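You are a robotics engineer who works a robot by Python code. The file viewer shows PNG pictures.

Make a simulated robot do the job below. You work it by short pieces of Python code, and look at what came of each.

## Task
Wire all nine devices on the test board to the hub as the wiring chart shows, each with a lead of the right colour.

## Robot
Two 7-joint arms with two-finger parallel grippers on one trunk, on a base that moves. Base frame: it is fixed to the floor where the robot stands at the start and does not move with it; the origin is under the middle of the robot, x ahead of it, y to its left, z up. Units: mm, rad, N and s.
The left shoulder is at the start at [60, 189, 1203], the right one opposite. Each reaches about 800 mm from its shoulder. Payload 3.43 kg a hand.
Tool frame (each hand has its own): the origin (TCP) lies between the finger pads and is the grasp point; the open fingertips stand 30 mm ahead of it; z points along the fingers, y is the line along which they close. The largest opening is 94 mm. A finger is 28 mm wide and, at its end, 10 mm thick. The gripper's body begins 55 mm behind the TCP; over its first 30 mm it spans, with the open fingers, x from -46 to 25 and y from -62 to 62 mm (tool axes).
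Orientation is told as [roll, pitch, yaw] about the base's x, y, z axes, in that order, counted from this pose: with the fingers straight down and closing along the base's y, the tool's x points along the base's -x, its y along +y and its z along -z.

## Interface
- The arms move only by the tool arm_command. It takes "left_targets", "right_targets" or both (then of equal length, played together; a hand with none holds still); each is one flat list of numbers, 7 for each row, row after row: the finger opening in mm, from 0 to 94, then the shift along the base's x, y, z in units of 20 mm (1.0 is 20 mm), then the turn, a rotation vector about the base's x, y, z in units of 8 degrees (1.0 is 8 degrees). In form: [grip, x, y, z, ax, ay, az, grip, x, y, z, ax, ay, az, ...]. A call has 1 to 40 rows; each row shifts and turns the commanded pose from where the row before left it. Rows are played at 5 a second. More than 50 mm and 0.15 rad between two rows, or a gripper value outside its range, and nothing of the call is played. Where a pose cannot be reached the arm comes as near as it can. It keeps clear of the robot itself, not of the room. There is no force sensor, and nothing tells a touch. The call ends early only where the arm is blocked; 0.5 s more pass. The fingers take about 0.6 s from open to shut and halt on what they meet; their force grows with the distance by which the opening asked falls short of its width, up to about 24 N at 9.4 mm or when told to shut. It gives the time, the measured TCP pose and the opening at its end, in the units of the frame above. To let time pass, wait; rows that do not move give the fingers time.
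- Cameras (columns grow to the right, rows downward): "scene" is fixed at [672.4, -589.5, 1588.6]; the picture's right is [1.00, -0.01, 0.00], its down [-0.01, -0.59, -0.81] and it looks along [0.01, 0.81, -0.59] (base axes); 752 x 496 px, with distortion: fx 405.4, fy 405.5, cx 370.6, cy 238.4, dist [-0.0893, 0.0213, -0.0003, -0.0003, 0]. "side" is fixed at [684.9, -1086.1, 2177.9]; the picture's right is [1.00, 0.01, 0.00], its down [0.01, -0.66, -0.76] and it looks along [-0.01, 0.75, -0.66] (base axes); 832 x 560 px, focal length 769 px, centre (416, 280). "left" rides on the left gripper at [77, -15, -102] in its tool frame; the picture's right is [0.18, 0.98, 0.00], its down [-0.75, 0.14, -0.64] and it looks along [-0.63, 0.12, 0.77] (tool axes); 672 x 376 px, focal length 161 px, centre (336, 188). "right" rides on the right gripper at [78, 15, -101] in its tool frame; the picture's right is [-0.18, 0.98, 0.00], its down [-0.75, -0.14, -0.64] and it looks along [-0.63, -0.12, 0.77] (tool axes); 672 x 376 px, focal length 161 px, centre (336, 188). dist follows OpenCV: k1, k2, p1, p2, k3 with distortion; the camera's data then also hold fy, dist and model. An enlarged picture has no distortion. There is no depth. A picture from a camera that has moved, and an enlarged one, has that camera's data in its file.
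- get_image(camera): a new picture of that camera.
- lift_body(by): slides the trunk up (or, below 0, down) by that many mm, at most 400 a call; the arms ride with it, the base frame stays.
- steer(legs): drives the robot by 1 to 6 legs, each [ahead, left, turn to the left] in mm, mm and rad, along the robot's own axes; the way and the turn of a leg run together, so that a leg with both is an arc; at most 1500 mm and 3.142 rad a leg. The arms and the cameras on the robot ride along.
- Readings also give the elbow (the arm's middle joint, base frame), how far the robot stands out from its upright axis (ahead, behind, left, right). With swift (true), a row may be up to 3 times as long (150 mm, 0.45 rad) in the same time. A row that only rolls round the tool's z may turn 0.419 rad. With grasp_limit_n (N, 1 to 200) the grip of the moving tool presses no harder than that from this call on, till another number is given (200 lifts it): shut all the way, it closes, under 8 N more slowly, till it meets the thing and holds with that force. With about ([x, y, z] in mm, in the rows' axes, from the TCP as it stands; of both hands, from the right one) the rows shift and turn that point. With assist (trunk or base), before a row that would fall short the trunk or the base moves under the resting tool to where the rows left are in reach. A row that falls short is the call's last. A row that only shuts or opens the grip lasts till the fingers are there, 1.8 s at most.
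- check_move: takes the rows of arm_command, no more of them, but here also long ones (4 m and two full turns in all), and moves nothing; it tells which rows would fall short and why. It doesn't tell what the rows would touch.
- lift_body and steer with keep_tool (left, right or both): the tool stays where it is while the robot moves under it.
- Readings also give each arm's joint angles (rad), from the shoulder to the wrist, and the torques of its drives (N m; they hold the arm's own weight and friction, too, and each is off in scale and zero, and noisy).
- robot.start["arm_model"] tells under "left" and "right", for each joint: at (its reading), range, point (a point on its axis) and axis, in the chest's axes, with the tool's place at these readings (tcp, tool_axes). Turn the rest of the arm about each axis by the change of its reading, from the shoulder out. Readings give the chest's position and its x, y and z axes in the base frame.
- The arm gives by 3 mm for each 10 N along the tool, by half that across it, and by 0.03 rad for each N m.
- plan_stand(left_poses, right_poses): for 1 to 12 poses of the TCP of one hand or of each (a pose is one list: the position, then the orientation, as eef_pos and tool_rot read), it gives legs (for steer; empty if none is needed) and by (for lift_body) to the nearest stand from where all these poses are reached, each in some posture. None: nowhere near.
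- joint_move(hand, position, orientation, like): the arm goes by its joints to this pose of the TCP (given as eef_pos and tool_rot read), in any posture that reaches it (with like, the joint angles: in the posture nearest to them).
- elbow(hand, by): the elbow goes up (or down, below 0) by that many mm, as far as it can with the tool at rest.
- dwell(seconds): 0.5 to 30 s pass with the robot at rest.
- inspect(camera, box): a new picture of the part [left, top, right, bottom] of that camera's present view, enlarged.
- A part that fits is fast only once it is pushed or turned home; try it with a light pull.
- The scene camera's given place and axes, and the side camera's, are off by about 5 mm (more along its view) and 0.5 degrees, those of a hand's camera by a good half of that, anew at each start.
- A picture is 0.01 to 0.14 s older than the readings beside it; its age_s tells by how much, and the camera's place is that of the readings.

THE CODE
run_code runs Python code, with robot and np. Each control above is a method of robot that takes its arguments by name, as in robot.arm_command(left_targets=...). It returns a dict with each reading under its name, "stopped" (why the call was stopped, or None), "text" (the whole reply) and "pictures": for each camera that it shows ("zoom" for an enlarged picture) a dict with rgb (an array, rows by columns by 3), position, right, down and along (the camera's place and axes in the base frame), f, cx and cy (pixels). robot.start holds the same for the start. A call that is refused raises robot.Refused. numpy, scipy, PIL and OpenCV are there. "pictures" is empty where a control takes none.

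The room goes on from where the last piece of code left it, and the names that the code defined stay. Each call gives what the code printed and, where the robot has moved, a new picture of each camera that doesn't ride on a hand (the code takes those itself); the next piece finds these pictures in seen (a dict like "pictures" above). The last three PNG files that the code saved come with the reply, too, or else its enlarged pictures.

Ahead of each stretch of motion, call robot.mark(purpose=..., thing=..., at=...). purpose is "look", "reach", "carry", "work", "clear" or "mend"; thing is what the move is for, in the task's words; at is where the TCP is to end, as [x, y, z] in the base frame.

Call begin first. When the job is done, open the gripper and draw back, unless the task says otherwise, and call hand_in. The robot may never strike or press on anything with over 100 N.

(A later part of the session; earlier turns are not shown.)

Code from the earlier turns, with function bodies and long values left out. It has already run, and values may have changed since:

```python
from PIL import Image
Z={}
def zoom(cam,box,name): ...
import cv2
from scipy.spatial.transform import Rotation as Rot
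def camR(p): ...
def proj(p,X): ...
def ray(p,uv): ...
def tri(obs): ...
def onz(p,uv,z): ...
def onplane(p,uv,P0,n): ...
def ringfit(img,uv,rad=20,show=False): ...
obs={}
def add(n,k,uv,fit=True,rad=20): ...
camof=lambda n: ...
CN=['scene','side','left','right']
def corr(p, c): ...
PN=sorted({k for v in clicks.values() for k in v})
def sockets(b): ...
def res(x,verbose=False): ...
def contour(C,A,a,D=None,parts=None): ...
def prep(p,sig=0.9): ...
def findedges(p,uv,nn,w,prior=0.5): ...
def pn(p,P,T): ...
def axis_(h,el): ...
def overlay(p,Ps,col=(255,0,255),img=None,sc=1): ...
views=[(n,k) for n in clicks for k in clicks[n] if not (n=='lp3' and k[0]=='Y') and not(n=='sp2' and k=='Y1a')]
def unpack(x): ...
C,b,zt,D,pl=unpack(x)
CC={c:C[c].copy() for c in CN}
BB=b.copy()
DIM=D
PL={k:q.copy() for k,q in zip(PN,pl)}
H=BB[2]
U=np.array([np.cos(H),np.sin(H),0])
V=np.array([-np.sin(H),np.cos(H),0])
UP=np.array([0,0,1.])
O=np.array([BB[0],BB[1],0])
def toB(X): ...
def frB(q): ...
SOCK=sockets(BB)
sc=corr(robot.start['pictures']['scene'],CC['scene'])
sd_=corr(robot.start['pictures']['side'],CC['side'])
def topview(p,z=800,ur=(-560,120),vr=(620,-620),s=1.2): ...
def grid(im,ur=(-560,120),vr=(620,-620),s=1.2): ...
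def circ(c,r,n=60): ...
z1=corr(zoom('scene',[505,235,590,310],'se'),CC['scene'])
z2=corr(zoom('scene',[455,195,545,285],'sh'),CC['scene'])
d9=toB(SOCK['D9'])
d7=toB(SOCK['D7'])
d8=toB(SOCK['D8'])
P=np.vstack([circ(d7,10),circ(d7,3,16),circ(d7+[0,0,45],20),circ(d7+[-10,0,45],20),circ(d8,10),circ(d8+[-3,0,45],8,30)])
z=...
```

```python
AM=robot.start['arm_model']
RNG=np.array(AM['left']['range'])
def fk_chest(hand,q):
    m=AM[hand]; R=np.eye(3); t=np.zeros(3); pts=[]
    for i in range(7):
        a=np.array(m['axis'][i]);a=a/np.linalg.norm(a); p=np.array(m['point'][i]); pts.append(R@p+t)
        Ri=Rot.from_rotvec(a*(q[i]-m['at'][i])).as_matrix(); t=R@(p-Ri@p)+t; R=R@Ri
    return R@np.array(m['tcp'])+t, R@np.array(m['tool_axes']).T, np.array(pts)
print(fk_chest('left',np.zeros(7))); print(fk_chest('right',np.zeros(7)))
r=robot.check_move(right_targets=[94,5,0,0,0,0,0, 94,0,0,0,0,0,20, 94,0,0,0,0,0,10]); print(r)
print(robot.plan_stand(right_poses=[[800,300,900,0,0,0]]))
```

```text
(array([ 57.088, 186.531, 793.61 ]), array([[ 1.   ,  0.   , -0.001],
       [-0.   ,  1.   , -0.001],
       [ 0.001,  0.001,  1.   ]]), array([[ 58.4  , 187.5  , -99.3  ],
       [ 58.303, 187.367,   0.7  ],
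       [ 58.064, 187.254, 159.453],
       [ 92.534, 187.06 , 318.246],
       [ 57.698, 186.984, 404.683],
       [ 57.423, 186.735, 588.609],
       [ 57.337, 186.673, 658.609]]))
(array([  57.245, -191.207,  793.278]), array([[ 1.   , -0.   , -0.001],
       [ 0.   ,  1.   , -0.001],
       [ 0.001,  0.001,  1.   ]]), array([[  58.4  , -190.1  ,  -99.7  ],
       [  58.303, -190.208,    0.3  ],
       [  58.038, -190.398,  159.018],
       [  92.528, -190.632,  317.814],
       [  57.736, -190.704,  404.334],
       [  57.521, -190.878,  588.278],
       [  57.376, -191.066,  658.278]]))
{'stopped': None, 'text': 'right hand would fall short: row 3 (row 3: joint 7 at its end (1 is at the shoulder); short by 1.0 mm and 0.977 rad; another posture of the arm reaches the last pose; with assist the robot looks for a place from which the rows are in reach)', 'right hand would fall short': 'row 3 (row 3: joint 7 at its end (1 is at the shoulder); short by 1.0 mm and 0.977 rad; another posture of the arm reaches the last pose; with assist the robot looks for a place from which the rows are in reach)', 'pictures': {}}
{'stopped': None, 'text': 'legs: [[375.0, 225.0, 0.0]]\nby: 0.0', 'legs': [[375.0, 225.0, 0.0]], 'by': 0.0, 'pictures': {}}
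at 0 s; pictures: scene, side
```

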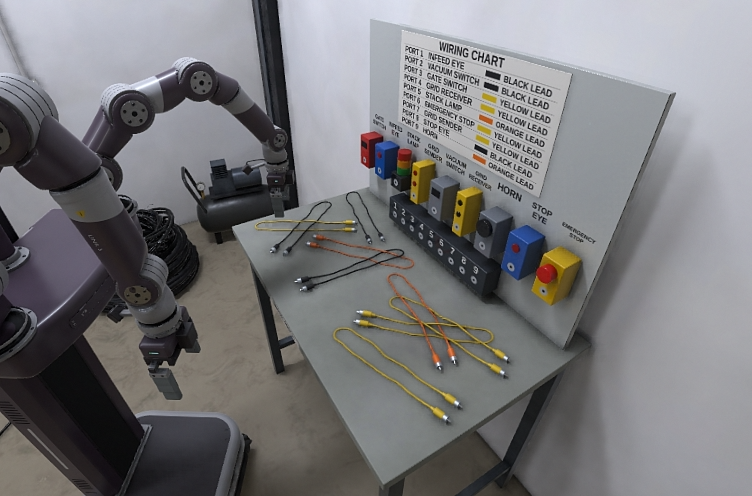

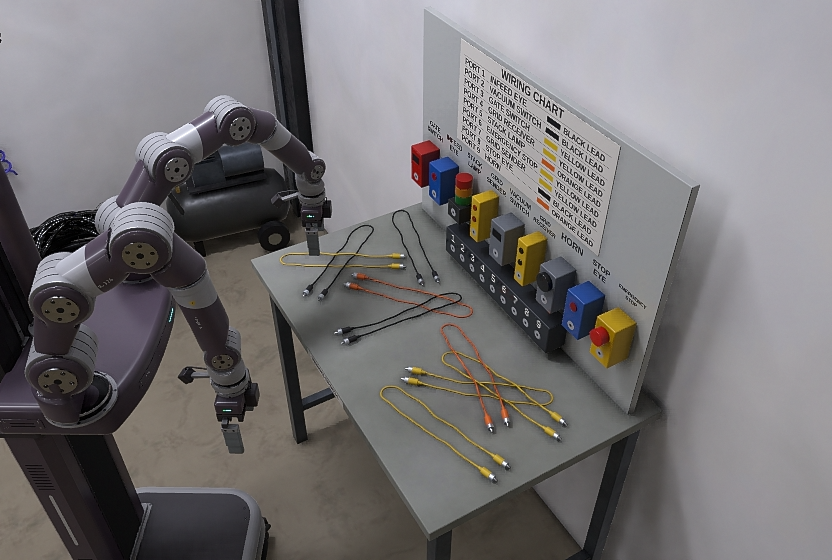

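```python
def Rz(a): c,s=np.cos(a),np.sin(a); return np.array([[c,-s,0],[s,c,0],[0,0,1.]])
def Ry(a): c,s=np.cos(a),np.sin(a); return np.array([[c,0,s],[0,1.,0],[-s,0,c]])
SG={'left':1,'right':-1}; SH={'left':np.array([58.3,187.4,0.7]),'right':np.array([58.3,-190.2,0.3])}
L2=158.75; L3=np.hypot(34.6,158.8); A3=np.arctan2(34.6,158.8); F4=np.array([-34.9,270.4]); LW=205.
GAM=np.radians(np.arange(60,235,2.))
def wrap(a): return (a+np.pi)%(2*np.pi)-np.pi
def ik_all(hand,p,R,gam=GAM):
    """p,R in the chest frame. returns q[2 branches, n gam, 7] (nan if none)"""
    W=p-LW*R[:,2]-SH[hand]; az=np.arctan2(W[1],W[0]); r=np.hypot(W[0],W[1]); s=SG[hand]
    c,sn=np.cos(gam),np.sin(gam)
    er=r-(F4[0]*c+F4[1]*sn); ez=W[2]-(-F4[0]*sn+F4[1]*c); d2=er**2+ez**2
    cb=(d2-L2**2-L3**2)/(2*L2*L3); cb=np.where(np.abs(cb)<=1,cb,np.nan); b=np.arccos(cb)
    q2=np.arctan2(er,ez)-np.arctan2(L3*np.sin(b),L2+L3*np.cos(b)); q3=b-A3; q4=gam-q2-q3
    M=Rz(az).T@R
    m=np.stack([c[:,None]*M[0]-sn[:,None]*M[2],np.tile(M[1],(len(gam),1)),sn[:,None]*M[0]+c[:,None]*M[2]],1)
    q6=np.arccos(np.clip(m[:,2,2],-1,1)); a5=np.arctan2(m[:,1,2],m[:,0,2]); a7=np.arctan2(m[:,2,1],-m[:,2,0])
    o=np.ones_like(gam)
    return np.stack([np.c_[s*az*o,q2,q3,q4,-s*a5,q6,-s*a7],np.c_[s*az*o,q2,q3,q4,-s*wrap(a5+np.pi),-q6,-s*wrap(a7+np.pi)]])
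def margin(q): 
    m=np.minimum(q-RNG[:,0],RNG[:,1]-q); m[...,2]=np.minimum(m[...,2],q[...,2]+A3+0.05); return np.where(np.isnan(m).any(-1),-9,np.nan_to_num(m).min(-1))
def toolR(psi,th,roll=0,el=0,cfg='O'):
    a=np.array([np.cos(psi),np.sin(psi),0]); z=np.sin(th)*a-np.cos(th)*UP; x=np.cos(th)*a+np.sin(th)*UP
    if cfg=='U': x=-x
    R=np.c_[x,np.cross(z,x),z]; R=Rot.from_rotvec(a*roll).as_matrix()@R
    return Rot.from_rotvec(np.cross(a,UP)*el).as_matrix()@R
def tcp_for(A,R,th,cfg='O',s_tip=-13.5,h_tip=2.7):
    # A collar front; finger-tip centre lies s_tip along the axis, h_tip above it
    sx=1 if cfg=='O' else -1
    a=R@np.array([sx*np.cos(th),0,np.sin(th)]); up=R@np.array([sx*np.sin(th),0,-np.cos(th)])
    return A+s_tip*a+h_tip*up-30*R[:,2]
def inchest(stand,p,R):
    Rc=Rz(stand[3]); return Rc.T@(p-np.array(stand[:3])),Rc.T@R
def mkstand(u,v,z=1201,dh=0): return [*frB([u,v,z]),H+np.radians(dh)]
def best(hand,stand,p,R):
    q=ik_all(hand,*inchest(stand,p,R)); m=margin(q); out=[]
    for b in range(2):
        i=np.argmax(m[b]); out.append((m[b,i],q[b,i],(m[b]>0.05).sum()*2))
    return out
q=ik_all('left',*fk_chest('left',AM['left']['at'])[:2],gam=np.array([sum(AM['left']['at'][1:4])])); print(q)
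th=np.radians(50)
st=mkstand(-600,0)
for cfg,th in [('O',np.radians(50)),('U',np.radians(42))]:
  print(cfg)
  for k in [k for k in PN if k[-1]=='a']+list(SOCK):
    A,psi=(PL[k][:3],PL[k][3]) if k in PL else (SOCK[k],H)
    R=toolR(psi,th,cfg=cfg); p=tcp_for(A,R,th,cfg); s=k.ljust(4)
    for hand in['left','right']:
        for m,q,n in best(hand,st,p,R): s+=' | %s %5.2f (%3d) j5 %4.0f j6 %4.0f j7 %4.0f'%(hand[0],m,n,*np.degrees(np.nan_to_num(q[4:]))) if m>0 else ' | '+' '*36
    print(s)
```

```text
15 | l  0.13 (  8) j5  -78 j6  -46 j7 -165 |                                      |                                     
Y2a  |                                      |                                      | r  0.06 (  2) j5   34 j6   52 j7    1 | r  0.12 ( 12) j5 -153 j6  -72 j7 -165
Y3a  |                                      |                                      | r  0.19 ( 30) j5  -91 j6   44 j7  -35 | r  0.37 ( 26) j5   85 j6  -44 j7  151
Y4a  | l  0.37 ( 18) j5  138 j6   10 j7   36 | l  0.37 ( 18) j5  -42 j6  -10 j7 -144 | r  0.03 (  0) j5 -128 j6   52 j7    4 | r  0.31 ( 20) j5   42 j6  -70 j7 -154
P1   |                                      |                                      | r  0.36 ( 16) j5  -88 j6   35 j7  -57 | r  0.59 ( 16) j5   98 j6  -35 j7  116
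D1   | l  0.51 ( 26) j5  116 j6   26 j7   41 | l  0.58 ( 26) j5  -64 j6  -26 j7 -139 |                                      |                                     
P2   |                                      | l  0.01 (  0) j5   14 j6  -22 j7  171 | r  0.40 ( 22) j5  -91 j6   32 j7  -57 | r  0.73 ( 22) j5   83 j6  -32 j7  130
D2   | l  0.36 ( 26) j5  141 j6   21 j7   26 | l  0.31 ( 20) j5  -39 j6  -21 j7 -154 |                                      |                                     
P3   | l  0.18 ( 16) j5 -153 j6   26 j7  -15 | l  0.12 (  8) j5   27 j6  -26 j7  165 | r  0.44 ( 26) j5 -102 j6   30 j7  -49 | r  0.63 ( 26) j5   75 j6  -30 j7  135
D3   |                                      |                                      | r  0.34 ( 20) j5  -79 j6   35 j7  -67 | r  0.75 ( 20) j5  106 j6  -36 j7  106
P4   | l  0.35 ( 28) j5 -144 j6   29 j7  -18 | l  0.23 ( 16) j5   41 j6  -26 j7  156 | r  0.47 ( 28) j5 -114 j6   28 j7  -39 | r  0.51 ( 28) j5   66 j6  -28 j7  141
D4   | l  0.30 ( 24) j5 -147 j6   20 j7  -22 | l  0.25 ( 18) j5   33 j6  -20 j7  158 | r  0.45 ( 30) j5  -91 j6   29 j7  -61 | r  0.78 ( 30) j5   82 j6  -30 j7  127
P5   | l  0.45 ( 30) j5 -132 j6   29 j7  -25 | l  0.36 ( 24) j5   51 j6  -28 j7  152 | r  0.45 ( 28) j5 -131 j6   29 j7  -25 | r  0.36 ( 24) j5   52 j6  -28 j7  151
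D5   | l  0.52 ( 26) j5 -119 j6   24 j7  -40 | l  0.52 ( 26) j5   61 j6  -24 j7  140 | r  0.53 ( 28) j5 -118 j6   25 j7  -40 | r  0.53 ( 28) j5   62 j6  -25 j7  140
P6   | l  0.47 ( 28) j5 -115 j6   28 j7  -39 | l  0.49 ( 28) j5   65 j6  -28 j7  141 | r  0.36 ( 28) j5 -143 j6   29 j7  -19 | r  0.24 ( 16) j5   42 j6  -26 j7  156
D6   | l  0.45 ( 30) j5  -91 j6   29 j7  -61 | l  0.78 ( 30) j5   82 j6  -29 j7  127 | r  0.32 ( 26) j5 -146 j6   20 j7  -23 | r  0.26 ( 18) j5   34 j6  -20 j7  157
P7   | l  0.44 ( 26) j5 -102 j6   30 j7  -49 | l  0.62 ( 26) j5   75 j6  -30 j7  135 | r  0.18 ( 16) j5 -152 j6   26 j7  -15 | r  0.13 (  8) j5   28 j6  -26 j7  165
D7   | l  0.34 ( 22) j5  -80 j6   35 j7  -67 | l  0.73 ( 22) j5  106 j6  -36 j7  106 |                                      |                                     
P8   | l  0.40 ( 20) j5  -91 j6   32 j7  -57 | l  0.72 ( 20) j5   82 j6  -32 j7  130 |                                      | r  0.02 (  0) j5   15 j6  -22 j7  171
D8   |                                      |                                      | r  0.36 ( 26) j5  142 j6   21 j7   25 | r  0.30 ( 20) j5  -38 j6  -21 j7 -155
P9   | l  0.36 ( 18) j5  -88 j6   34 j7  -57 | l  0.61 ( 18) j5   95 j6  -35 j7  119 |                                      |                                     
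D9   |                                      |                                      | r  0.52 ( 26) j5  116 j6   25 j7   41 | r  0.57 ( 26) j5  -64 j6  -25 j7 -139
U
B1a  |                                      |                                      |                                      |                                     
B2a  |                                      | l  0.42 ( 20) j5 -140 j6  -63 j7   31 |                                      |                                     
B3a  |                                      | l  0.13 ( 14) j5 -157 j6  -40 j7   -1 | r  0.02 (  0) j5   31 j6   54 j7 -169 | r  0.27 ( 28) j5 -148 j6  -52 j7    9
O1a  | l  0.03 (  0) j5  -34 j6   52 j7  170 | l  0.38 ( 28) j5  142 j6  -45 j7   -4 | r  0.14 ( 12) j5   66 j6   47 j7 -143 | r  0.76 ( 22) j5 -119 j6  -50 j7   44
O2a  | l  0.22 ( 14) j5   64 j6   42 j7 -116 | l  0.50 ( 14) j5 -117 j6  -43 j7   67 | r  0.13 ( 10) j5  -57 j6   48 j7  165 | r  0.78 ( 30) j5  119 j6  -45 j7  -10
Y1a  | l  0.20 ( 10) j5  100 j6   37 j7 -159 | l  0.93 ( 26) j5  -61 j6  -43 j7   -3 |                                      |                                     
Y2a  |                                      |                                      | r  0.02 (  0) j5   30 j6   54 j7 -170 | r  0.39 ( 26) j5 -141 j6  -40 j7   -2
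Y3a  |                                      |                                      | r  0.33 ( 30) j5  -91 j6   36 j7  146 | r  0.96 ( 30) j5   78 j6  -37 j7  -21
Y4a  | l  0.56 ( 14) j5   87 j6    6 j7  -93 | l  0.56 ( 14) j5  -93 j6   -6 j7   87 | r  0.07 (  4) j5 -138 j6   50 j7 -168 | r  0.80 ( 28) j5   39 j6  -55 j7   17
P1   |                                      | l  0.90 ( 26) j5   -1 j6  -28 j7    0 | r  0.41 ( 16) j5  -66 j6   32 j7  100 | r  0.59 ( 16) j5  117 j6  -32 j7  -83
D1   | l  0.63 ( 28) j5   91 j6   19 j7 -113 | l  0.86 ( 28) j5  -78 j6  -19 j7   55 |                                      |                                     
P2   | l  0.11 (  4) j5 -156 j6   11 j7  161 | l  0.93 ( 26) j5    9 j6  -28 j7   -3 | r  0.49 ( 22) j5  -86 j6   27 j7  119 | r  0.73 ( 22) j5  102 j6  -27 j7  -70
D2   | l  0.58 ( 26) j5  122 j6   13 j7 -135 | l  0.83 ( 26) j5  -36 j6  -18 j7   23 |                                      |                                     
P3   | l  0.28 ( 16) j5 -145 j6   16 j7  156 | l  0.91 ( 26) j5   21 j6  -27 j7   -8 | r  0.54 ( 24) j5  -89 j6   24 j7  119 | r  0.84 ( 24) j5   87 j6  -24 j7  -57
D3   | l  0.16 (  6) j5  155 j6    2 j7 -156 | l  0.78 ( 28) j5   -3 j6  -18 j7    2 | r  0.35 ( 20) j5  -58 j6   35 j7   91 | r  0.65 ( 20) j5  124 j6  -36 j7  -92
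P4   | l  0.42 ( 24) j5 -131 j6   18 j7  148 | l  0.95 ( 28) j5   33 j6  -26 j7  -14 | r  0.59 ( 26) j5  -98 j6   21 j7  124 | r  0.95 ( 26) j5   68 j6  -23 j7  -40
D4   | l  0.54 ( 26) j5 -128 j6   12 j7  139 | l  0.79 ( 26) j5   31 j6  -18 j7  -20 | r  0.53 ( 28) j5  -84 j6   24 j7  114 | r  0.92 ( 28) j5  104 j6  -25 j7  -76
P5   | l  0.56 ( 30) j5 -116 j6   20 j7  138 | l  0.95 ( 30) j5   48 j6  -24 j7  -24 | r  0.57 ( 30) j5 -115 j6   20 j7  137 | r  0.93 ( 30) j5   48 j6  -24 j7  -25
D5   | l  0.65 ( 28) j5  -99 j6   18 j7  120 | l  0.85 ( 28) j5   70 j6  -19 j7  -48 | r  0.65 ( 28) j5  -92 j6   18 j7  113 | r  0.87 ( 28) j5   70 j6  -19 j7  -48
P6   | l  0.59 ( 26) j5  -98 j6   21 j7  124 | l  0.93 ( 26) j5   67 j6  -23 j7  -40 | r  0.43 ( 26) j5 -130 j6   18 j7  148 | r  0.94 ( 30) j5   33 j6  -26 j7  -15
D6   | l  0.54 ( 28) j5  -84 j6   24 j7  114 | l  0.95 ( 28) j5  104 j6  -25 j7  -76 | r  0.55 ( 28) j5 -127 j6   12 j7  138 | r  0.80 ( 28) j5   32 j6  -18 j7  -20
P7   | l  0.54 ( 24) j5  -89 j6   24 j7  119 | l  0.84 ( 24) j5   82 j6  -24 j7  -52 | r  0.29 ( 18) j5 -144 j6   16 j7  155 | r  0.92 ( 28) j5   21 j6  -27 j7   -9
D7   | l  0.36 ( 20) j5  -58 j6   35 j7   91 | l  0.69 ( 20) j5  124 j6  -36 j7  -92 | r  0.13 (  4) j5   90 j6    1 j7  -90 | r  0.78 ( 26) j5   -2 j6  -18 j7    1
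P8   | l  0.50 ( 20) j5  -86 j6   27 j7  119 | l  0.71 ( 20) j5  102 j6  -27 j7  -70 | r  0.11 (  6) j5 -154 j6   11 j7  160 | r  0.94 ( 26) j5   10 j6  -28 j7   -4
D8   |                                      |                                      | r  0.57 ( 26) j5  123 j6   13 j7 -136 | r  0.82 ( 26) j5  -36 j6  -18 j7   22
P9   | l  0.41 ( 16) j5  -66 j6   32 j7  100 | l  0.56 ( 16) j5  117 j6  -32 j7  -83 |                                      | r  0.90 ( 26) j5   -0 j6  -28 j7    0
D9   |                                      |                                      | r  0.63 ( 28) j5   91 j6   19 j7 -113 | r  0.85 ( 28) j5  -72 j6  -20 j7   49
at 0 s; pictures: none, as the robot has not moved
```

```python
R0=np.diag([-1.,1,-1])
def rpy2R(r): return Rot.from_euler('xyz',r).as_matrix()@R0
def R2rpy(R): return Rot.from_matrix(R@R0).as_euler('xyz')
def pose(rd,hand): return np.array(rd[hand+'_eef_pos'],float),rpy2R(rd[hand+'_tool_rot'])
def boxpts(x,y,z,step=3):
    P=[]
    for a in x:
        for b in y: P+=[[a,b,t] for t in np.arange(z[0],z[1]+.1,step)]
    for a in x:
        for c in z: P+=[[a,t,c] for t in np.arange(y[0],y[1]+.1,step)]
    for b in y:
        for c in z: P+=[[t,b,c] for t in np.arange(x[0],x[1]+.1,step)]
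    return np.array(P,float)
p,R=pose(robot.start,'right')
G=np.vstack([boxpts((-14,14),(-57,-47),(-30,30)),boxpts((-14,14),(47,57),(-30,30)),boxpts((-25,25),(-50,50),(-100,-55)),boxpts((-46,-25),(-18,18),(-110,-70)),[[78,15,-101]]])
for n in['dg','sg']:
    Image.fromarray(overlay(corr(Z[n],CC[camof(n)]),G@R.T+p,col=(0,255,255),sc=2)).save('o_'+n+'.png')
z=corr(zoom('side',[270,150,360,270],'dgl'),CC['side']); p,R=pose(robot.start,'left')
Image.fromarray(overlay(z,G@R.T+p,col=(0,255,255),sc=2)).save('o_l.png')
```

```text
at 0 s; pictures: o_sg.png, dgl.png, o_l.png
```

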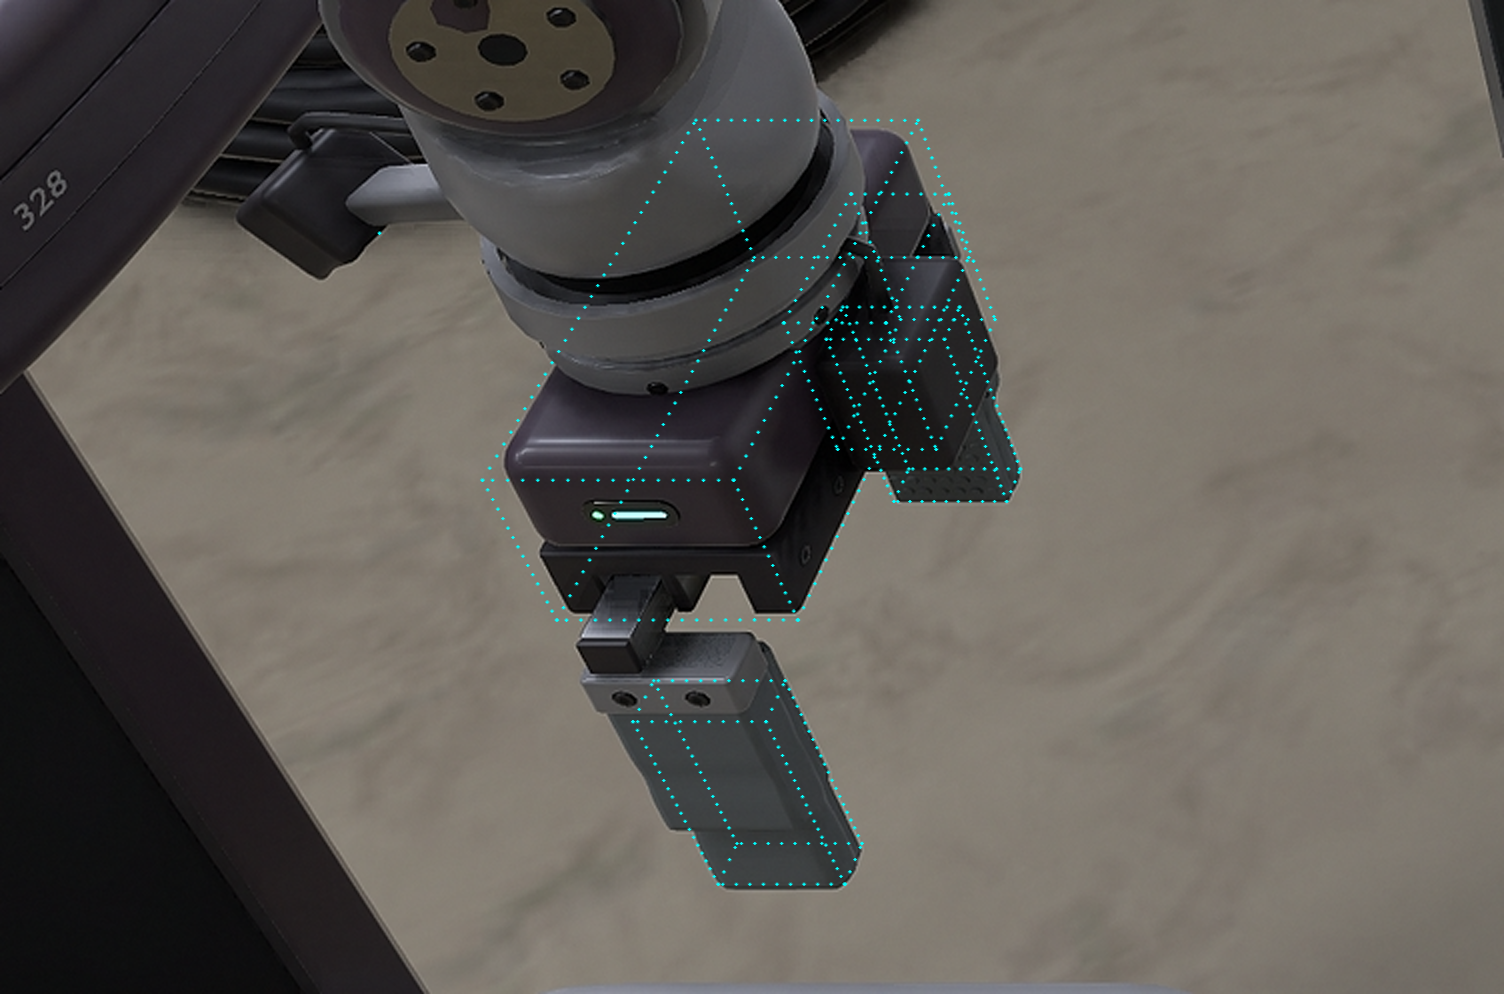

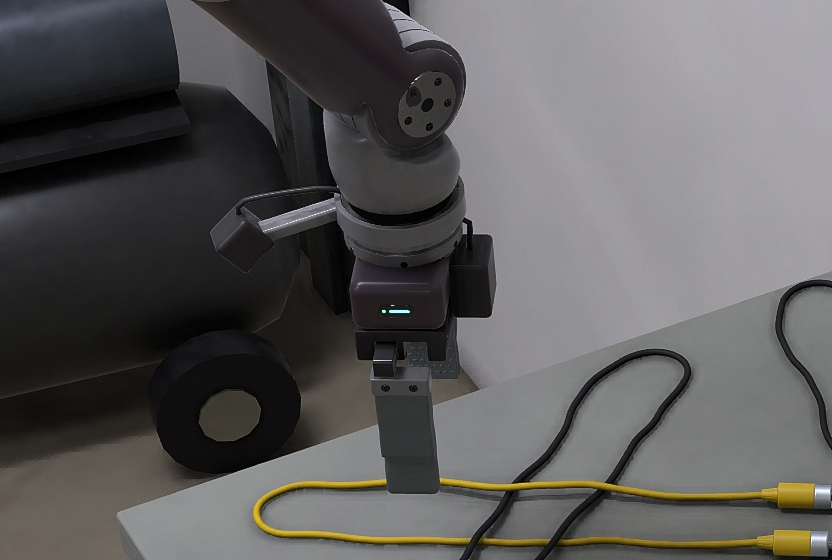

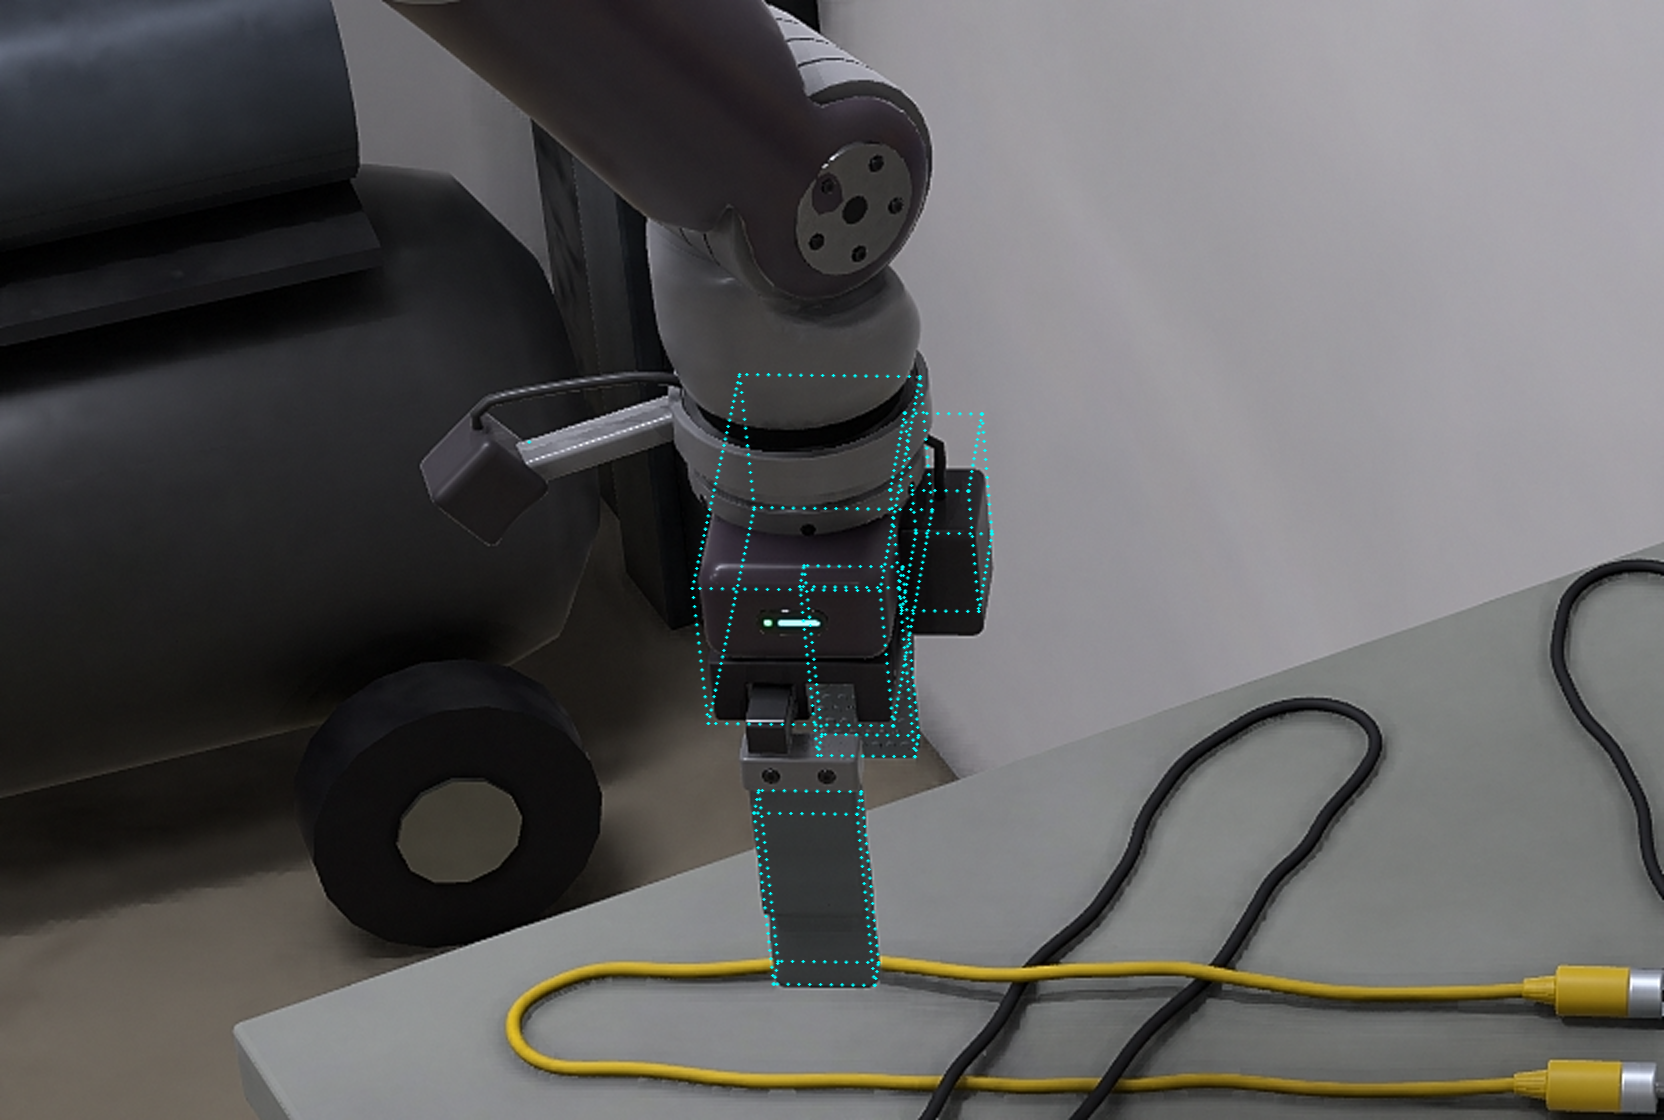

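```python
TH=np.radians(40)
def gpose(A,psi,th=TH,roll=0,s_tip=-15.5,h_tip=2.6):
    R=toolR(psi,th,roll,cfg='U'); return tcp_for(np.array(A,float),R,th,'U',s_tip,h_tip),R
tasks={'left':['B2b','B2a','Y1a','Y1b','B1a','B1b','D1','D2','D5','P1','P2','P3'],'right':['O1a','O1b','O2a','O2b','Y3a','Y3b','B3a','B3b','Y2a','Y2b','Y4a','Y4b','P4','P5','P6','P7','P8','P9','D3','D4','D6','D7','D8','D9']}
def tp(k):
    if k in PL: 
        psi=PL[k][3]
        if k[:2]=='B2': psi=H-np.radians(88)
        return gpose(PL[k][:3],psi)
    return gpose(SOCK[k],H)
TP={k:tp(k) for h in tasks for k in tasks[h]}
def score(st,verb=False):
    w=9
    for h in tasks:
        for k in tasks[h]:
            p,R=inchest(st,*TP[k]); q=ik_all(h,p,R)[1]; m=margin(q); i=np.argmax(m); d=np.linalg.norm(p-LW*R[:,2]-SH[h])
            s=min(m[i],(590-d)/200); w=min(w,s)
            if verb: print(h,k,round(m[i],2),(m>0.03).sum()*2,round(d),np.degrees(q[i]).round())
    return w
out=[]
for u in [-560,-590,-620,-650]:
  for v in [0,40,80,120,160]:
    for dh in [-15,-8,0,8,15]:
      for z in [1120,1201]: out.append((score(mkstand(u,v,z,dh)),u,v,dh,z))
out.sort(reverse=True); print(np.array(out[:12])); print([o for o in out if o[4]==1201][:5])
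o=[o for o in out if o[4]==1201][0]
score(mkstand(o[1],o[2],o[4],o[3]),True)
```

```text
[[   0.127 -560.      80.       8.    1201.   ]
 [   0.113 -590.      80.       8.    1201.   ]
 [   0.103 -560.      80.       0.    1201.   ]
 [   0.089 -620.      80.       8.    1201.   ]
 [   0.089 -590.      80.       0.    1201.   ]
 [   0.082 -590.      80.      15.    1201.   ]
 [   0.078 -620.      80.      15.    1201.   ]
 [   0.073 -620.      80.       0.    1201.   ]
 [   0.066 -560.      80.       8.    1120.   ]
 [   0.058 -560.      80.      15.    1201.   ]
 [   0.058 -650.      80.       0.    1201.   ]
 [   0.056 -590.      80.       8.    1120.   ]]
[(np.float64(0.12745222731912564), -560, 80, 8, 1201), (np.float64(0.11264528189775946), -590, 80, 8, 1201), (np.float64(0.10297512326817548), -560, 80, 0, 1201), (np.float64(0.08938380235106758), -620, 80, 8, 1201), (np.float64(0.08859232167787612), -590, 80, 0, 1201)]
left B2b 0.77 24 498 [  -3.   66.   30.   58. -120.  -48.   36.]
left B2a 0.87 30 460 [  -1.   59.   37.   66. -114.  -45.   26.]
left Y1a 0.85 28 345 [  5.  52.  40.  98. -40. -47. -10.]
left Y1b 0.9 28 371 [ 11.  54.  37.  94. -50. -42.  -5.]
left B1a 0.14 12 346 [  14.   71.    6.  119. -156.  -25.  -10.]
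left B1b 0.29 26 358 [   5.   68.   11.  113. -148.  -29.  -10.]
left D1 0.79 26 384 [ 10.  28.  36.  90. -43. -17.  28.]
left D2 0.8 26 365 [ -5.  28.  32.  98.  -7. -18.   4.]
left D5 0.92 30 456 [-45.  35.  40.  65. 104. -24. -76.]
left P1 0.92 28 407 [-21.  44.  43.  79.  18. -26.  -7.]
left P2 0.96 28 419 [-28.  47.  40.  77.  30. -25. -12.]
left P3 0.95 30 436 [-34.  48.  40.  71.  45. -23. -22.]
right O1a 0.92 28 418 [ -30.   55.   37.   79. -100.  -41.   12.]
right O1b 0.84 28 466 [ -30.   59.   39.   63. -116.  -45.   29.]
right O2a 0.9 26 381 [ 24.  51.  43.  86.  95. -40.   0.]
right O2b 0.95 28 416 [ 23.  54.  40.  78. 106. -42. -12.]
right Y3a 0.94 28 417 [ 37.  54.  39.  79.  53. -35. -10.]
right Y3b 0.9 32 444 [ 30.  54.  44.  66.  76. -33. -25.]
right B3a 0.44 26 365 [ -26.   66.   14.  110. -139.  -32.  -10.]
right B3b 0.59 28 370 [ -28.   58.   29.   99. -130.  -36.   -7.]
right Y2a 0.13 12 368 [  36.   70.    7.  113. -157.  -31.   -6.]
right Y2b 0.22 28 378 [  29.   74.   -2.  116. -152.  -33.   -6.]
right Y4a 0.81 28 318 [ 63.  49.  47. 100.  16. -55.   7.]
right Y4b 0.83 26 330 [ 53.  48.  47.  96.  25. -51.   8.]
right P4 0.95 26 381 [-18.  44.  41.  88.  31. -33.  -6.]
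right P5 0.94 28 365 [-10.  44.  39.  93.  20. -36.  -2.]
right P6 0.9 26 355 [ -2.  43.  40.  95.  10. -38.  -1.]
right P7 0.9 28 351 [  7.  41.  43.  94.   1. -38.  -0.]
right P8 0.91 26 354 [ 16.  42.  41.  95.  -8. -38.   0.]
right P9 0.95 26 363 [ 25.  43.  41.  93. -18. -36.   2.]
right D3 0.88 28 431 [-36.  34.  35.  77.  96. -27. -60.]
right D4 0.76 28 370 [-25.  26.  37.  94.  62. -23. -34.]
right D6 0.65 30 313 [  8.  22.  35. 110.   1. -26.  -0.]
right D7 0.69 28 327 [ 25.  24.  33. 107. -27. -25.  11.]
right D8 0.78 28 368 [ 40.  29.  30.  99. -58. -24.  29.]
right D9 0.88 30 428 [ 51.  32.  37.  77. -95. -26.  60.]
at 0 s; pictures: none, as the robot has not moved
```

```python
out=[]
for u in [-510,-540,-570]:
  for v in [60,75,90]:
    for dh in [0,4,8,12]:
      for z in [1201,1260,1320]: out.append((score(mkstand(u,v,z,dh)),u,v,dh,z))
out.sort(reverse=True); print(np.array(out[:14]))
# trunk plate outline: points on its top rim seen in both fixed cameras
for z in [1090,1100]:
    print(z,[onz(sd_,uv,z).round() for uv in [(173,305),(160,350),(125,400),(95,412)]],[onz(sc,uv,z).round() for uv in [(112,270),(85,310),(35,352)]])
print('LED',tri([(corr(Z['dB'],CC['side']),(257,236)),(corr(Z['sB'],CC['scene']),(181,143))]))
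print('pillar',toB(onz(sd_,(300,225),0)), 'compressor',toB(onz(sd_,(275,248),0)),'coil',toB(onz(sc,(185,295),0)))
print('cams',toB(sc['position']),toB(sd_['position']))
```

```text
[[   0.153 -510.      75.       8.    1260.   ]
 [   0.153 -510.      75.       8.    1201.   ]
 [   0.152 -510.      90.       0.    1260.   ]
 [   0.139 -540.      90.       0.    1260.   ]
 [   0.131 -540.      75.       8.    1260.   ]
 [   0.131 -540.      75.       8.    1201.   ]
 [   0.124 -570.      90.       0.    1320.   ]
 [   0.124 -570.      90.       0.    1260.   ]
 [   0.124 -570.      90.       0.    1201.   ]
 [   0.123 -510.      90.       0.    1320.   ]
 [   0.123 -510.      90.       0.    1201.   ]
 [   0.123 -510.      90.       4.    1260.   ]
 [   0.123 -540.      75.      12.    1260.   ]
 [   0.119 -540.      90.       4.    1260.   ]]
1090 [array([ 164.,   67., 1090.]), array([ 171.,  -61., 1090.]), array([ 141., -187., 1090.]), array([  95., -215., 1090.])] [array([ 175.,  -13., 1090.]), array([ 180., -120., 1090.]), array([ 149., -212., 1090.])]
1100 [array([ 169.,   56., 1100.]), array([ 176.,  -70., 1100.]), array([ 145., -195., 1100.]), array([ 100., -223., 1100.])] [array([ 185.,  -25., 1100.]), array([ 190., -129., 1100.]), array([ 159., -219., 1100.])]
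LED (array([ 149.659,  -94.346, 1057.527]), [np.float64(1.7188649969217815), np.float64(1.7188649969217042)])
pillar [  60.866 1577.889    0.   ] compressor [-105.751 1476.244    0.   ] coil [-714.256 1190.531    0.   ]
cams [-669.091 -747.844 1585.826] [ -912.424 -1180.755  2178.246]
at 0 s; pictures: none, as the robot has not moved
```

```python
from scipy.interpolate import PchipInterpolator, CubicSpline
RD=robot.start
def show(rd,hands=('left','right')):
    print('t',rd['time_s'],'stopped',rd['stopped'],'base',rd['robot x, y, heading'],'chest z',rd['chest position'][2])
    for h in hands:
        print(' ',h,'B',toB(rd[h+'_eef_pos']).round(1),'rpy',np.degrees(np.array(rd[h+'_tool_rot'])-[0,0,H]).round(1),'grip',rd[h+'_grip_width'],'q',np.degrees(rd[h+'_joint angles']).round())
tgt=frB([-580,0,0])[:2]-np.array(RD['robot x, y, heading'][:2]); w=H
Vm=np.array([[np.sin(w)/w,-(1-np.cos(w))/w],[(1-np.cos(w))/w,np.sin(w)/w]]); leg=[*np.linalg.solve(Vm,tgt),w]; print(leg)
p,R=gpose(PL['O2b'][:3],PL['O2b'][3])
robot.mark(purpose='reach',thing='orange lead',at=[float(a) for a in p])
RD=robot.steer(legs=[[float(a) for a in leg]]); print(RD['text']); show(RD); print(toB([*RD['robot x, y, heading'][:2],0]))
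```

```text
[np.float64(378.37900989062723), np.float64(-5.537207864477441), np.float64(0.5397666539901602)]
time_s: 2.9
left_eef_pos: [439.4, 730.8, 942.8]
left_tool_rot: [-0.001, 0.003, 0.539]
left_grip_width: 94.1
left_joint angles: [0.75, 0.784, 0.38, 1.34, 0.0, 0.639, -0.75]
left_joint torques: [0.79, -13.86, -8.09, -3.77, 0.35, -0.2, 0.03]
left_elbow: [386.0, 547.0, 1344.8]
right_eef_pos: [704.3, 143.5, 971.8]
right_tool_rot: [-0.003, 0.004, 0.541]
right_grip_width: 94.3
right_joint angles: [-0.197, 0.302, 0.506, 2.162, -0.003, 0.173, 0.202]
right_joint torques: [-0.52, -9.63, -6.06, -1.33, -0.02, -0.07, -0.16]
right_elbow: [640.6, 88.1, 1437.0]
trunk travel left (down, up): [-775.0, 215.0]
robot x, y, heading: [352.9, 94.8, 0.542]
stands out: [454.0, 246.0, 566.0, 265.0]
chest position: [358.3, 96.0, 1201.6]
chest axes: [[0.8575, 0.5145, -0.0021], [-0.5145, 0.8575, -0.0013], [0.0011, 0.0022, 1.0]]
t 2.9 stopped None base [352.9, 94.8, 0.542] chest z 1201.6
  left B [-186.3  504.7  942.8] rpy [-0.1  0.2 -0. ] grip 94.1 q [ 43.  45.  22.  77.   0.  37. -43.]
  right B [-260.9 -135.2  971.8] rpy [-0.2  0.2  0.1] grip 94.3 q [-11.  17.  29. 124.  -0.  10.  12.]
[-587.329    3.586    0.   ]
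at 3 s; pictures: scene, side
```

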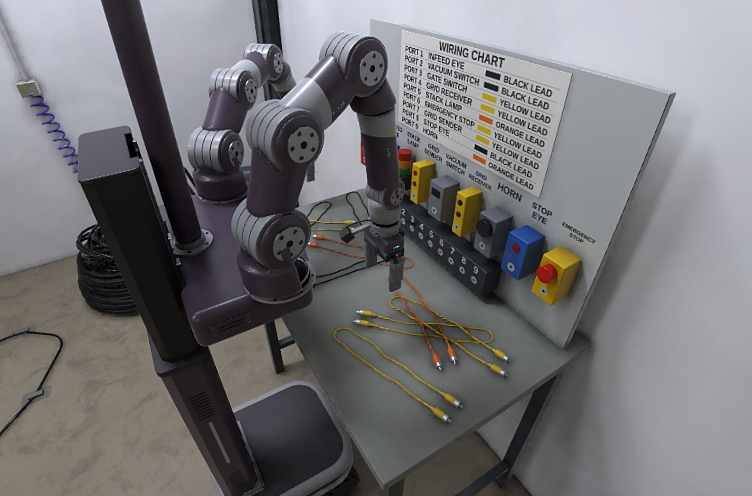

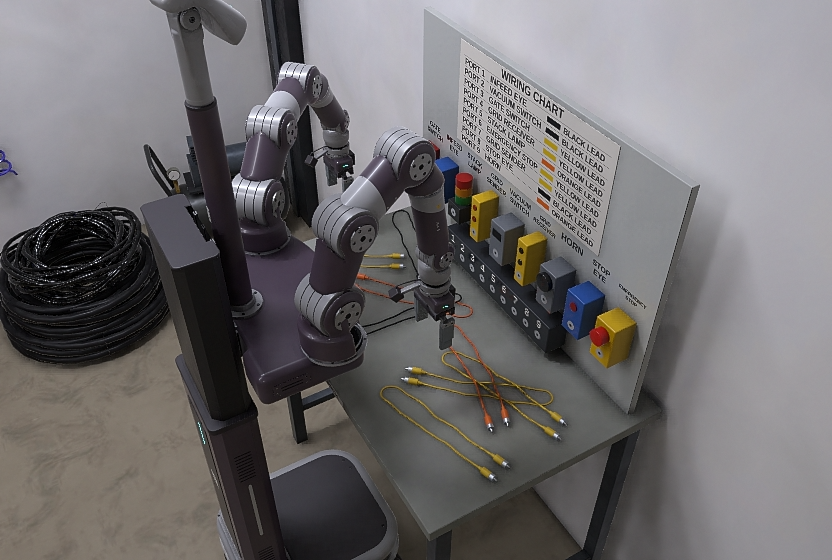

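```python
FULL={}
def full(cam,name=None):
    r=robot.get_image(camera=cam); p=r['pictures'][cam]; FULL[cam]=p
    if name: Z[name]=p; Image.fromarray(cv2.resize(p['rgb'],None,fx=2,fy=2,interpolation=cv2.INTER_CUBIC)).save(name+'.png')
    return r
r=full('right','rf1'); print(r['text']); full('left','lf1')
for h in ['left','right']:
    p,R=pose(RD,h); c=FULL[h]; print(h,R.T@(c['position']-p), camR(c)@R)
    p,R=pose(robot.start,h); c=robot.start['pictures'][h]; print(h,R.T@(c['position']-p), camR(c)@R)
```

```text
taken
left [  77.969  -14.822 -100.352] [[ 0.185  0.983  0.002]
 [-0.754  0.143 -0.642]
 [-0.631  0.117  0.767]]
left [  78.175  -13.558 -100.917] [[ 0.186  0.983 -0.002]
 [-0.753  0.142 -0.642]
 [-0.631  0.121  0.766]]
right [  77.723   14.304 -100.533] [[-0.184  0.983 -0.002]
 [-0.753 -0.142 -0.643]
 [-0.632 -0.116  0.766]]
right [  78.401   13.997 -101.064] [[-0.184  0.983 -0.002]
 [-0.755 -0.142 -0.64 ]
 [-0.629 -0.116  0.768]]
at 3 s; pictures: rf1.png, lf1.png
```

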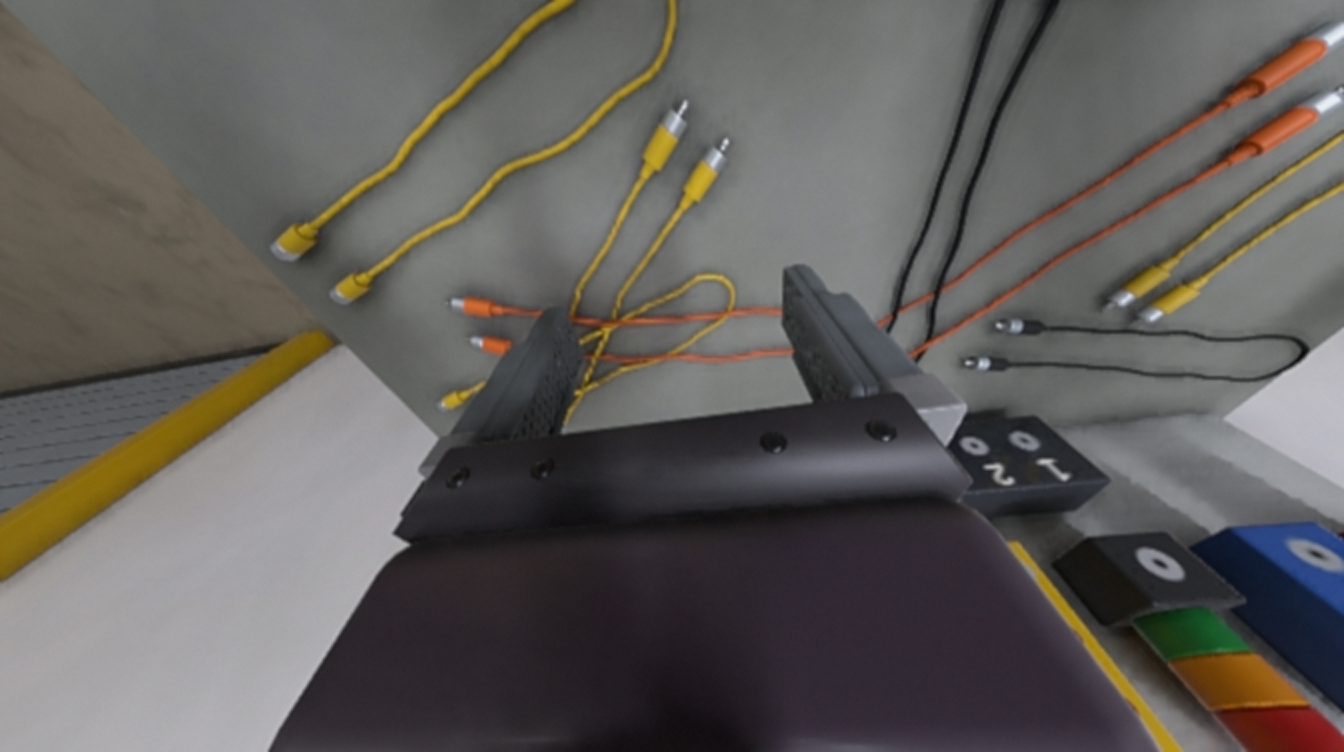

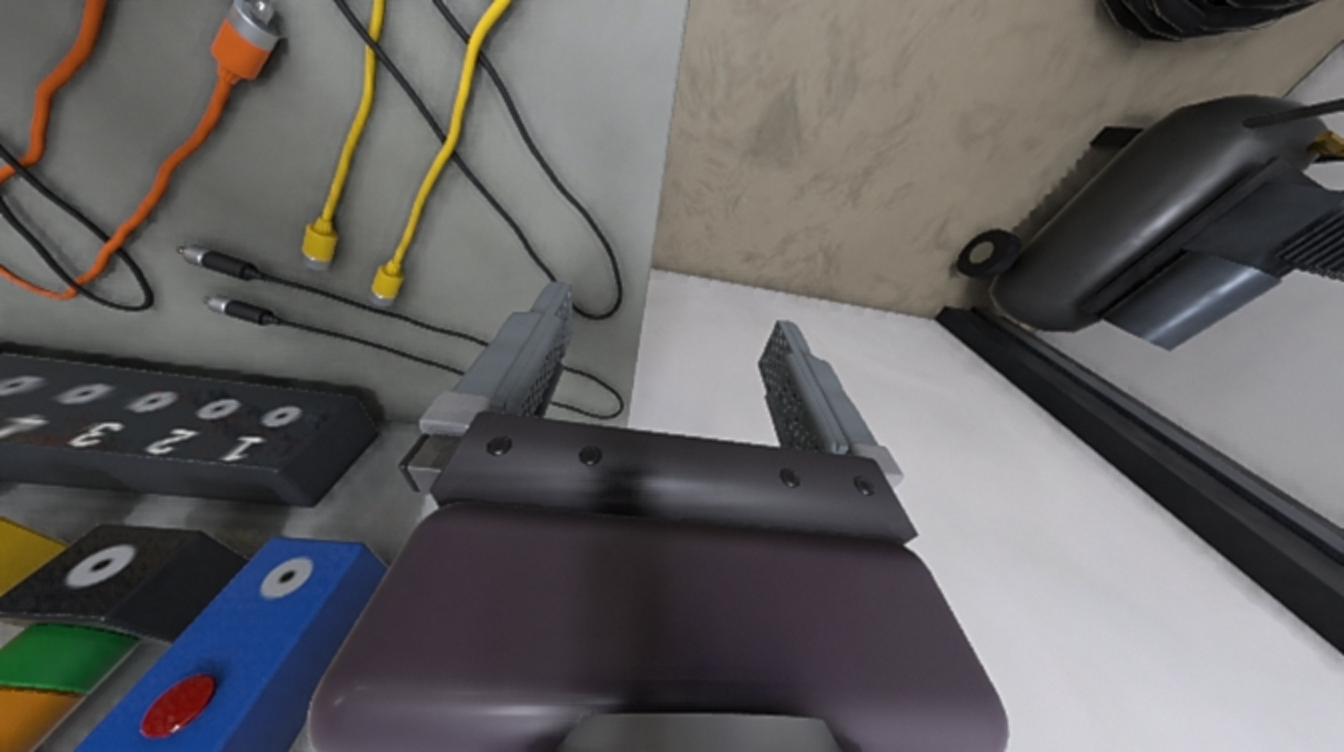

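```python
_ph=np.radians(np.linspace(-70,70,9)); _pt=np.radians([-50,-25,0,25,50])
def contour(C,A,a,D=None):
    D=D or DIM
    w=C-A; w=w-(w@a)*a; d=np.linalg.norm(w); e1=w/d; e2=np.cross(a,e1); sb=-D['Lc']-D['Lb']
    t6=np.linspace(.12,.88,6);t10=np.linspace(.1,.9,10);t3=np.array([.45,.65,.85]);t4=np.linspace(0.1,.9,4)
    s=np.r_[-D['Lc']*t6,-D['Lc']-D['Lb']*t10,sb-D['Lr']*t3,2.5+(D['Lp']-D['rp']-2.5)*t4]
    r=np.r_[np.full(6,D['rc']),np.full(10,D['rb']),D['r0']+(D['r1']-D['r0'])*t3,np.full(4,D['rp'])]
    c=np.minimum(r/d,.99); sn=np.sqrt(1-c*c); base=A+s[:,None]*a+(r*c)[:,None]*e1; o=(r*sn)[:,None]*e2
    ring=np.cos(_ph)[:,None]*e1+np.sin(_ph)[:,None]*e2; tan=-np.sin(_ph)[:,None]*e1+np.cos(_ph)[:,None]*e2
    Tc=A+(D['Lp']-D['rp'])*a; v=(C-Tc)/np.linalg.norm(C-Tc); f=a-(a@v)*v; f/=np.linalg.norm(f); g=np.cross(v,f)
    P=np.vstack([base+o,base-o,A+D['rc']*ring,A-D['Lc']*a+D['rc']*ring,A+sb*a+D['rb']*ring,Tc+D['rp']*(np.cos(_pt)[:,None]*f+np.sin(_pt)[:,None]*g)])
    T=np.vstack([np.tile(a,(46,1)),tan,tan,tan,-np.sin(_pt)[:,None]*f+np.cos(_pt)[:,None]*g])
    return P,T,LBL
LBL=np.array((['collar']*6+['body']*10+['relief']*3+['pin']*4)*2+['front']*9+['band']*9+['back']*9+['tip']*5)
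def selfvis(C,P,A,a,D=None):
    """False where the plug's own barrel hides the point"""
    D=D or DIM; d=C-P; d/=np.linalg.norm(d,axis=1)[:,None]; t=np.arange(1.0,45,0.75)
    Q=P[:,None,:]+t[None,:,None]*d[:,None,:]-A; s=Q@a; r=np.linalg.norm(Q-s[...,None]*a,axis=-1)
    return ~((s<-0.2)&(s>-D['Lc']-D['Lb']+0.2)&(r<D['rb']-0.25)).any(1)
def inbox(C,P,p,R,boxes):
    Ct=R.T@(C-p); Pt=(P-p)@R; d=Pt-Ct; hid=np.zeros(len(P),bool)
    for lo,hi in boxes:
        with np.errstate(divide='ignore',invalid='ignore'):
            t0=(np.array(lo)-Ct)/d; t1=(np.array(hi)-Ct)/d
        tn=np.minimum(t0,t1).max(1); tf=np.maximum(t0,t1).min(1); hid|=(tn<tf)&(tn<1)&(tf>0)
    return hid
def gboxes(w,m=0.6):
    h=w/2; B=[]
    for s in(1,-1):
        for x,y0,y1,z0,z1 in[(14,h,h+10,-45,30),(14.5,h,h+15.5,-50,8)]:
            ys=sorted([s*(y0-m),s*(y1+m)]); B.append(([-x-m,ys[0],z0],[x+m,ys[1],z1+m]))
    B.append(([-25,-51,-100],[25.5,51,-54])); B.append(([-46,-20,-105],[-25,20,-60])); B.append(([-38,-38,-240],[38,38,-100]))
    return B
_c=np.linspace(0,2*np.pi,40,endpoint=False); RS=dict(ring=11.,hole=3.)
def sockcont(S,h=None,rs=None):
    rs=rs or RS; h=H if h is None else h; v=np.array([-np.sin(h),np.cos(h),0]); e=np.cos(_c)[:,None]*v+np.sin(_c)[:,None]*UP; t=-np.sin(_c)[:,None]*v+np.cos(_c)[:,None]*UP
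    return np.vstack([S+rs['ring']*e,S+rs['hole']*e[::2]]),np.vstack([t,t[::2]])
CNT=[0]
def shot(cam,pts,pad=18,name=None):
    """enlargement (at most 6x) round the 3D points; returns the raw picture"""
    if cam in('left','right'): 
        if FULL.get(cam+'_t')!=RD['time_s']: full(cam); FULL[cam+'_t']=RD['time_s']
        base=FULL[cam]
    else: base=robot.start['pictures'][cam]
    uv=proj(corr(base,CC[cam]),pts); Hh,Ww=base['rgb'].shape[:2]
    lo=uv.min(0)-pad/3; hi=uv.max(0)+pad/3; c=(lo+hi)/2; s=max((hi-lo)[0]/Ww,(hi-lo)[1]/Hh,1/6); hw=np.array([Ww,Hh])*s/2
    c=np.clip(c,hw,np.array([Ww,Hh])-hw); box=[float(round(v,1)) for v in(*(c-hw),*(c+hw))]
    box=[max(box[0],0),max(box[1],0),min(box[2],Ww),min(box[3],Hh)]
    z=robot.inspect(camera=cam,box=box)['pictures']['zoom']; z['cam']=cam; z['rd']=RD; z['t']=RD['time_s']
    CNT[0]+=1; z['name']=name or '%s%d'%({'scene':'s','side':'d','left':'l','right':'r'}[cam],CNT[0]+100); Z[z['name']]=z
    return z
def plugpts(q): a=axis_(*q[3:5]); return np.array([q[:3]+s*a+[0,0,dz] for s in(12,-42) for dz in(-9,9)])
for n in Z: Z[n].setdefault('cam',camof(n) if n[0] in 'sdlr' else None); Z[n].setdefault('rd',robot.start); Z[n].setdefault('t',0); Z[n]['name']=n
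VIEWS=[(n,k) for n,k in views]+[(n,k) for k in obs for n,_ in obs[k]]
new=[]
for cam,groups in dict(right=[['Y2a','Y2b'],['Y4a','Y4b'],['O2a','O2b'],['B2a','B2b','Y1a','Y1b'],['O1a','O1b'],['P1','P2'],['D3','D2']],left=[['O1b'],['Y1a','Y1b'],['B2a','B2b'],['P1','P2','P3','P4'],['D2','D3']]).items():
    for g in groups:
        z=shot(cam,np.vstack([plugpts(PL[k]) if k in PL else sockcont(SOCK[k])[0] for k in g])); new.append((z['name'],g))
def model(k,C): return contour(C,PL[k][:3],axis_(*PL[k][3:]))[0] if k in PL else sockcont(SOCK[k])[0]
def montage(ims,cols=3,w=672,h=376):
    ims=[cv2.resize(i,(w,int(round(i.shape[0]*w/i.shape[1]))),interpolation=cv2.INTER_CUBIC) for i in ims]; h=max(i.shape[0] for i in ims)
    M=np.zeros((h*((len(ims)+cols-1)//cols),w*cols,3),np.uint8)
    for j,i in enumerate(ims): M[j//cols*h:j//cols*h+i.shape[0],j%cols*w:j%cols*w+w]=i
    return M
ims=[]
for n,g in new:
    z=corr(Z[n],CC[Z[n]['cam']]); ims.append(overlay(z,np.vstack([model(k,z['position']) for k in g]),col=(0,255,255)))
Image.fromarray(montage(ims)).save('m.png')
```

```text
at 3 s; pictures: none, as the robot has not moved
```

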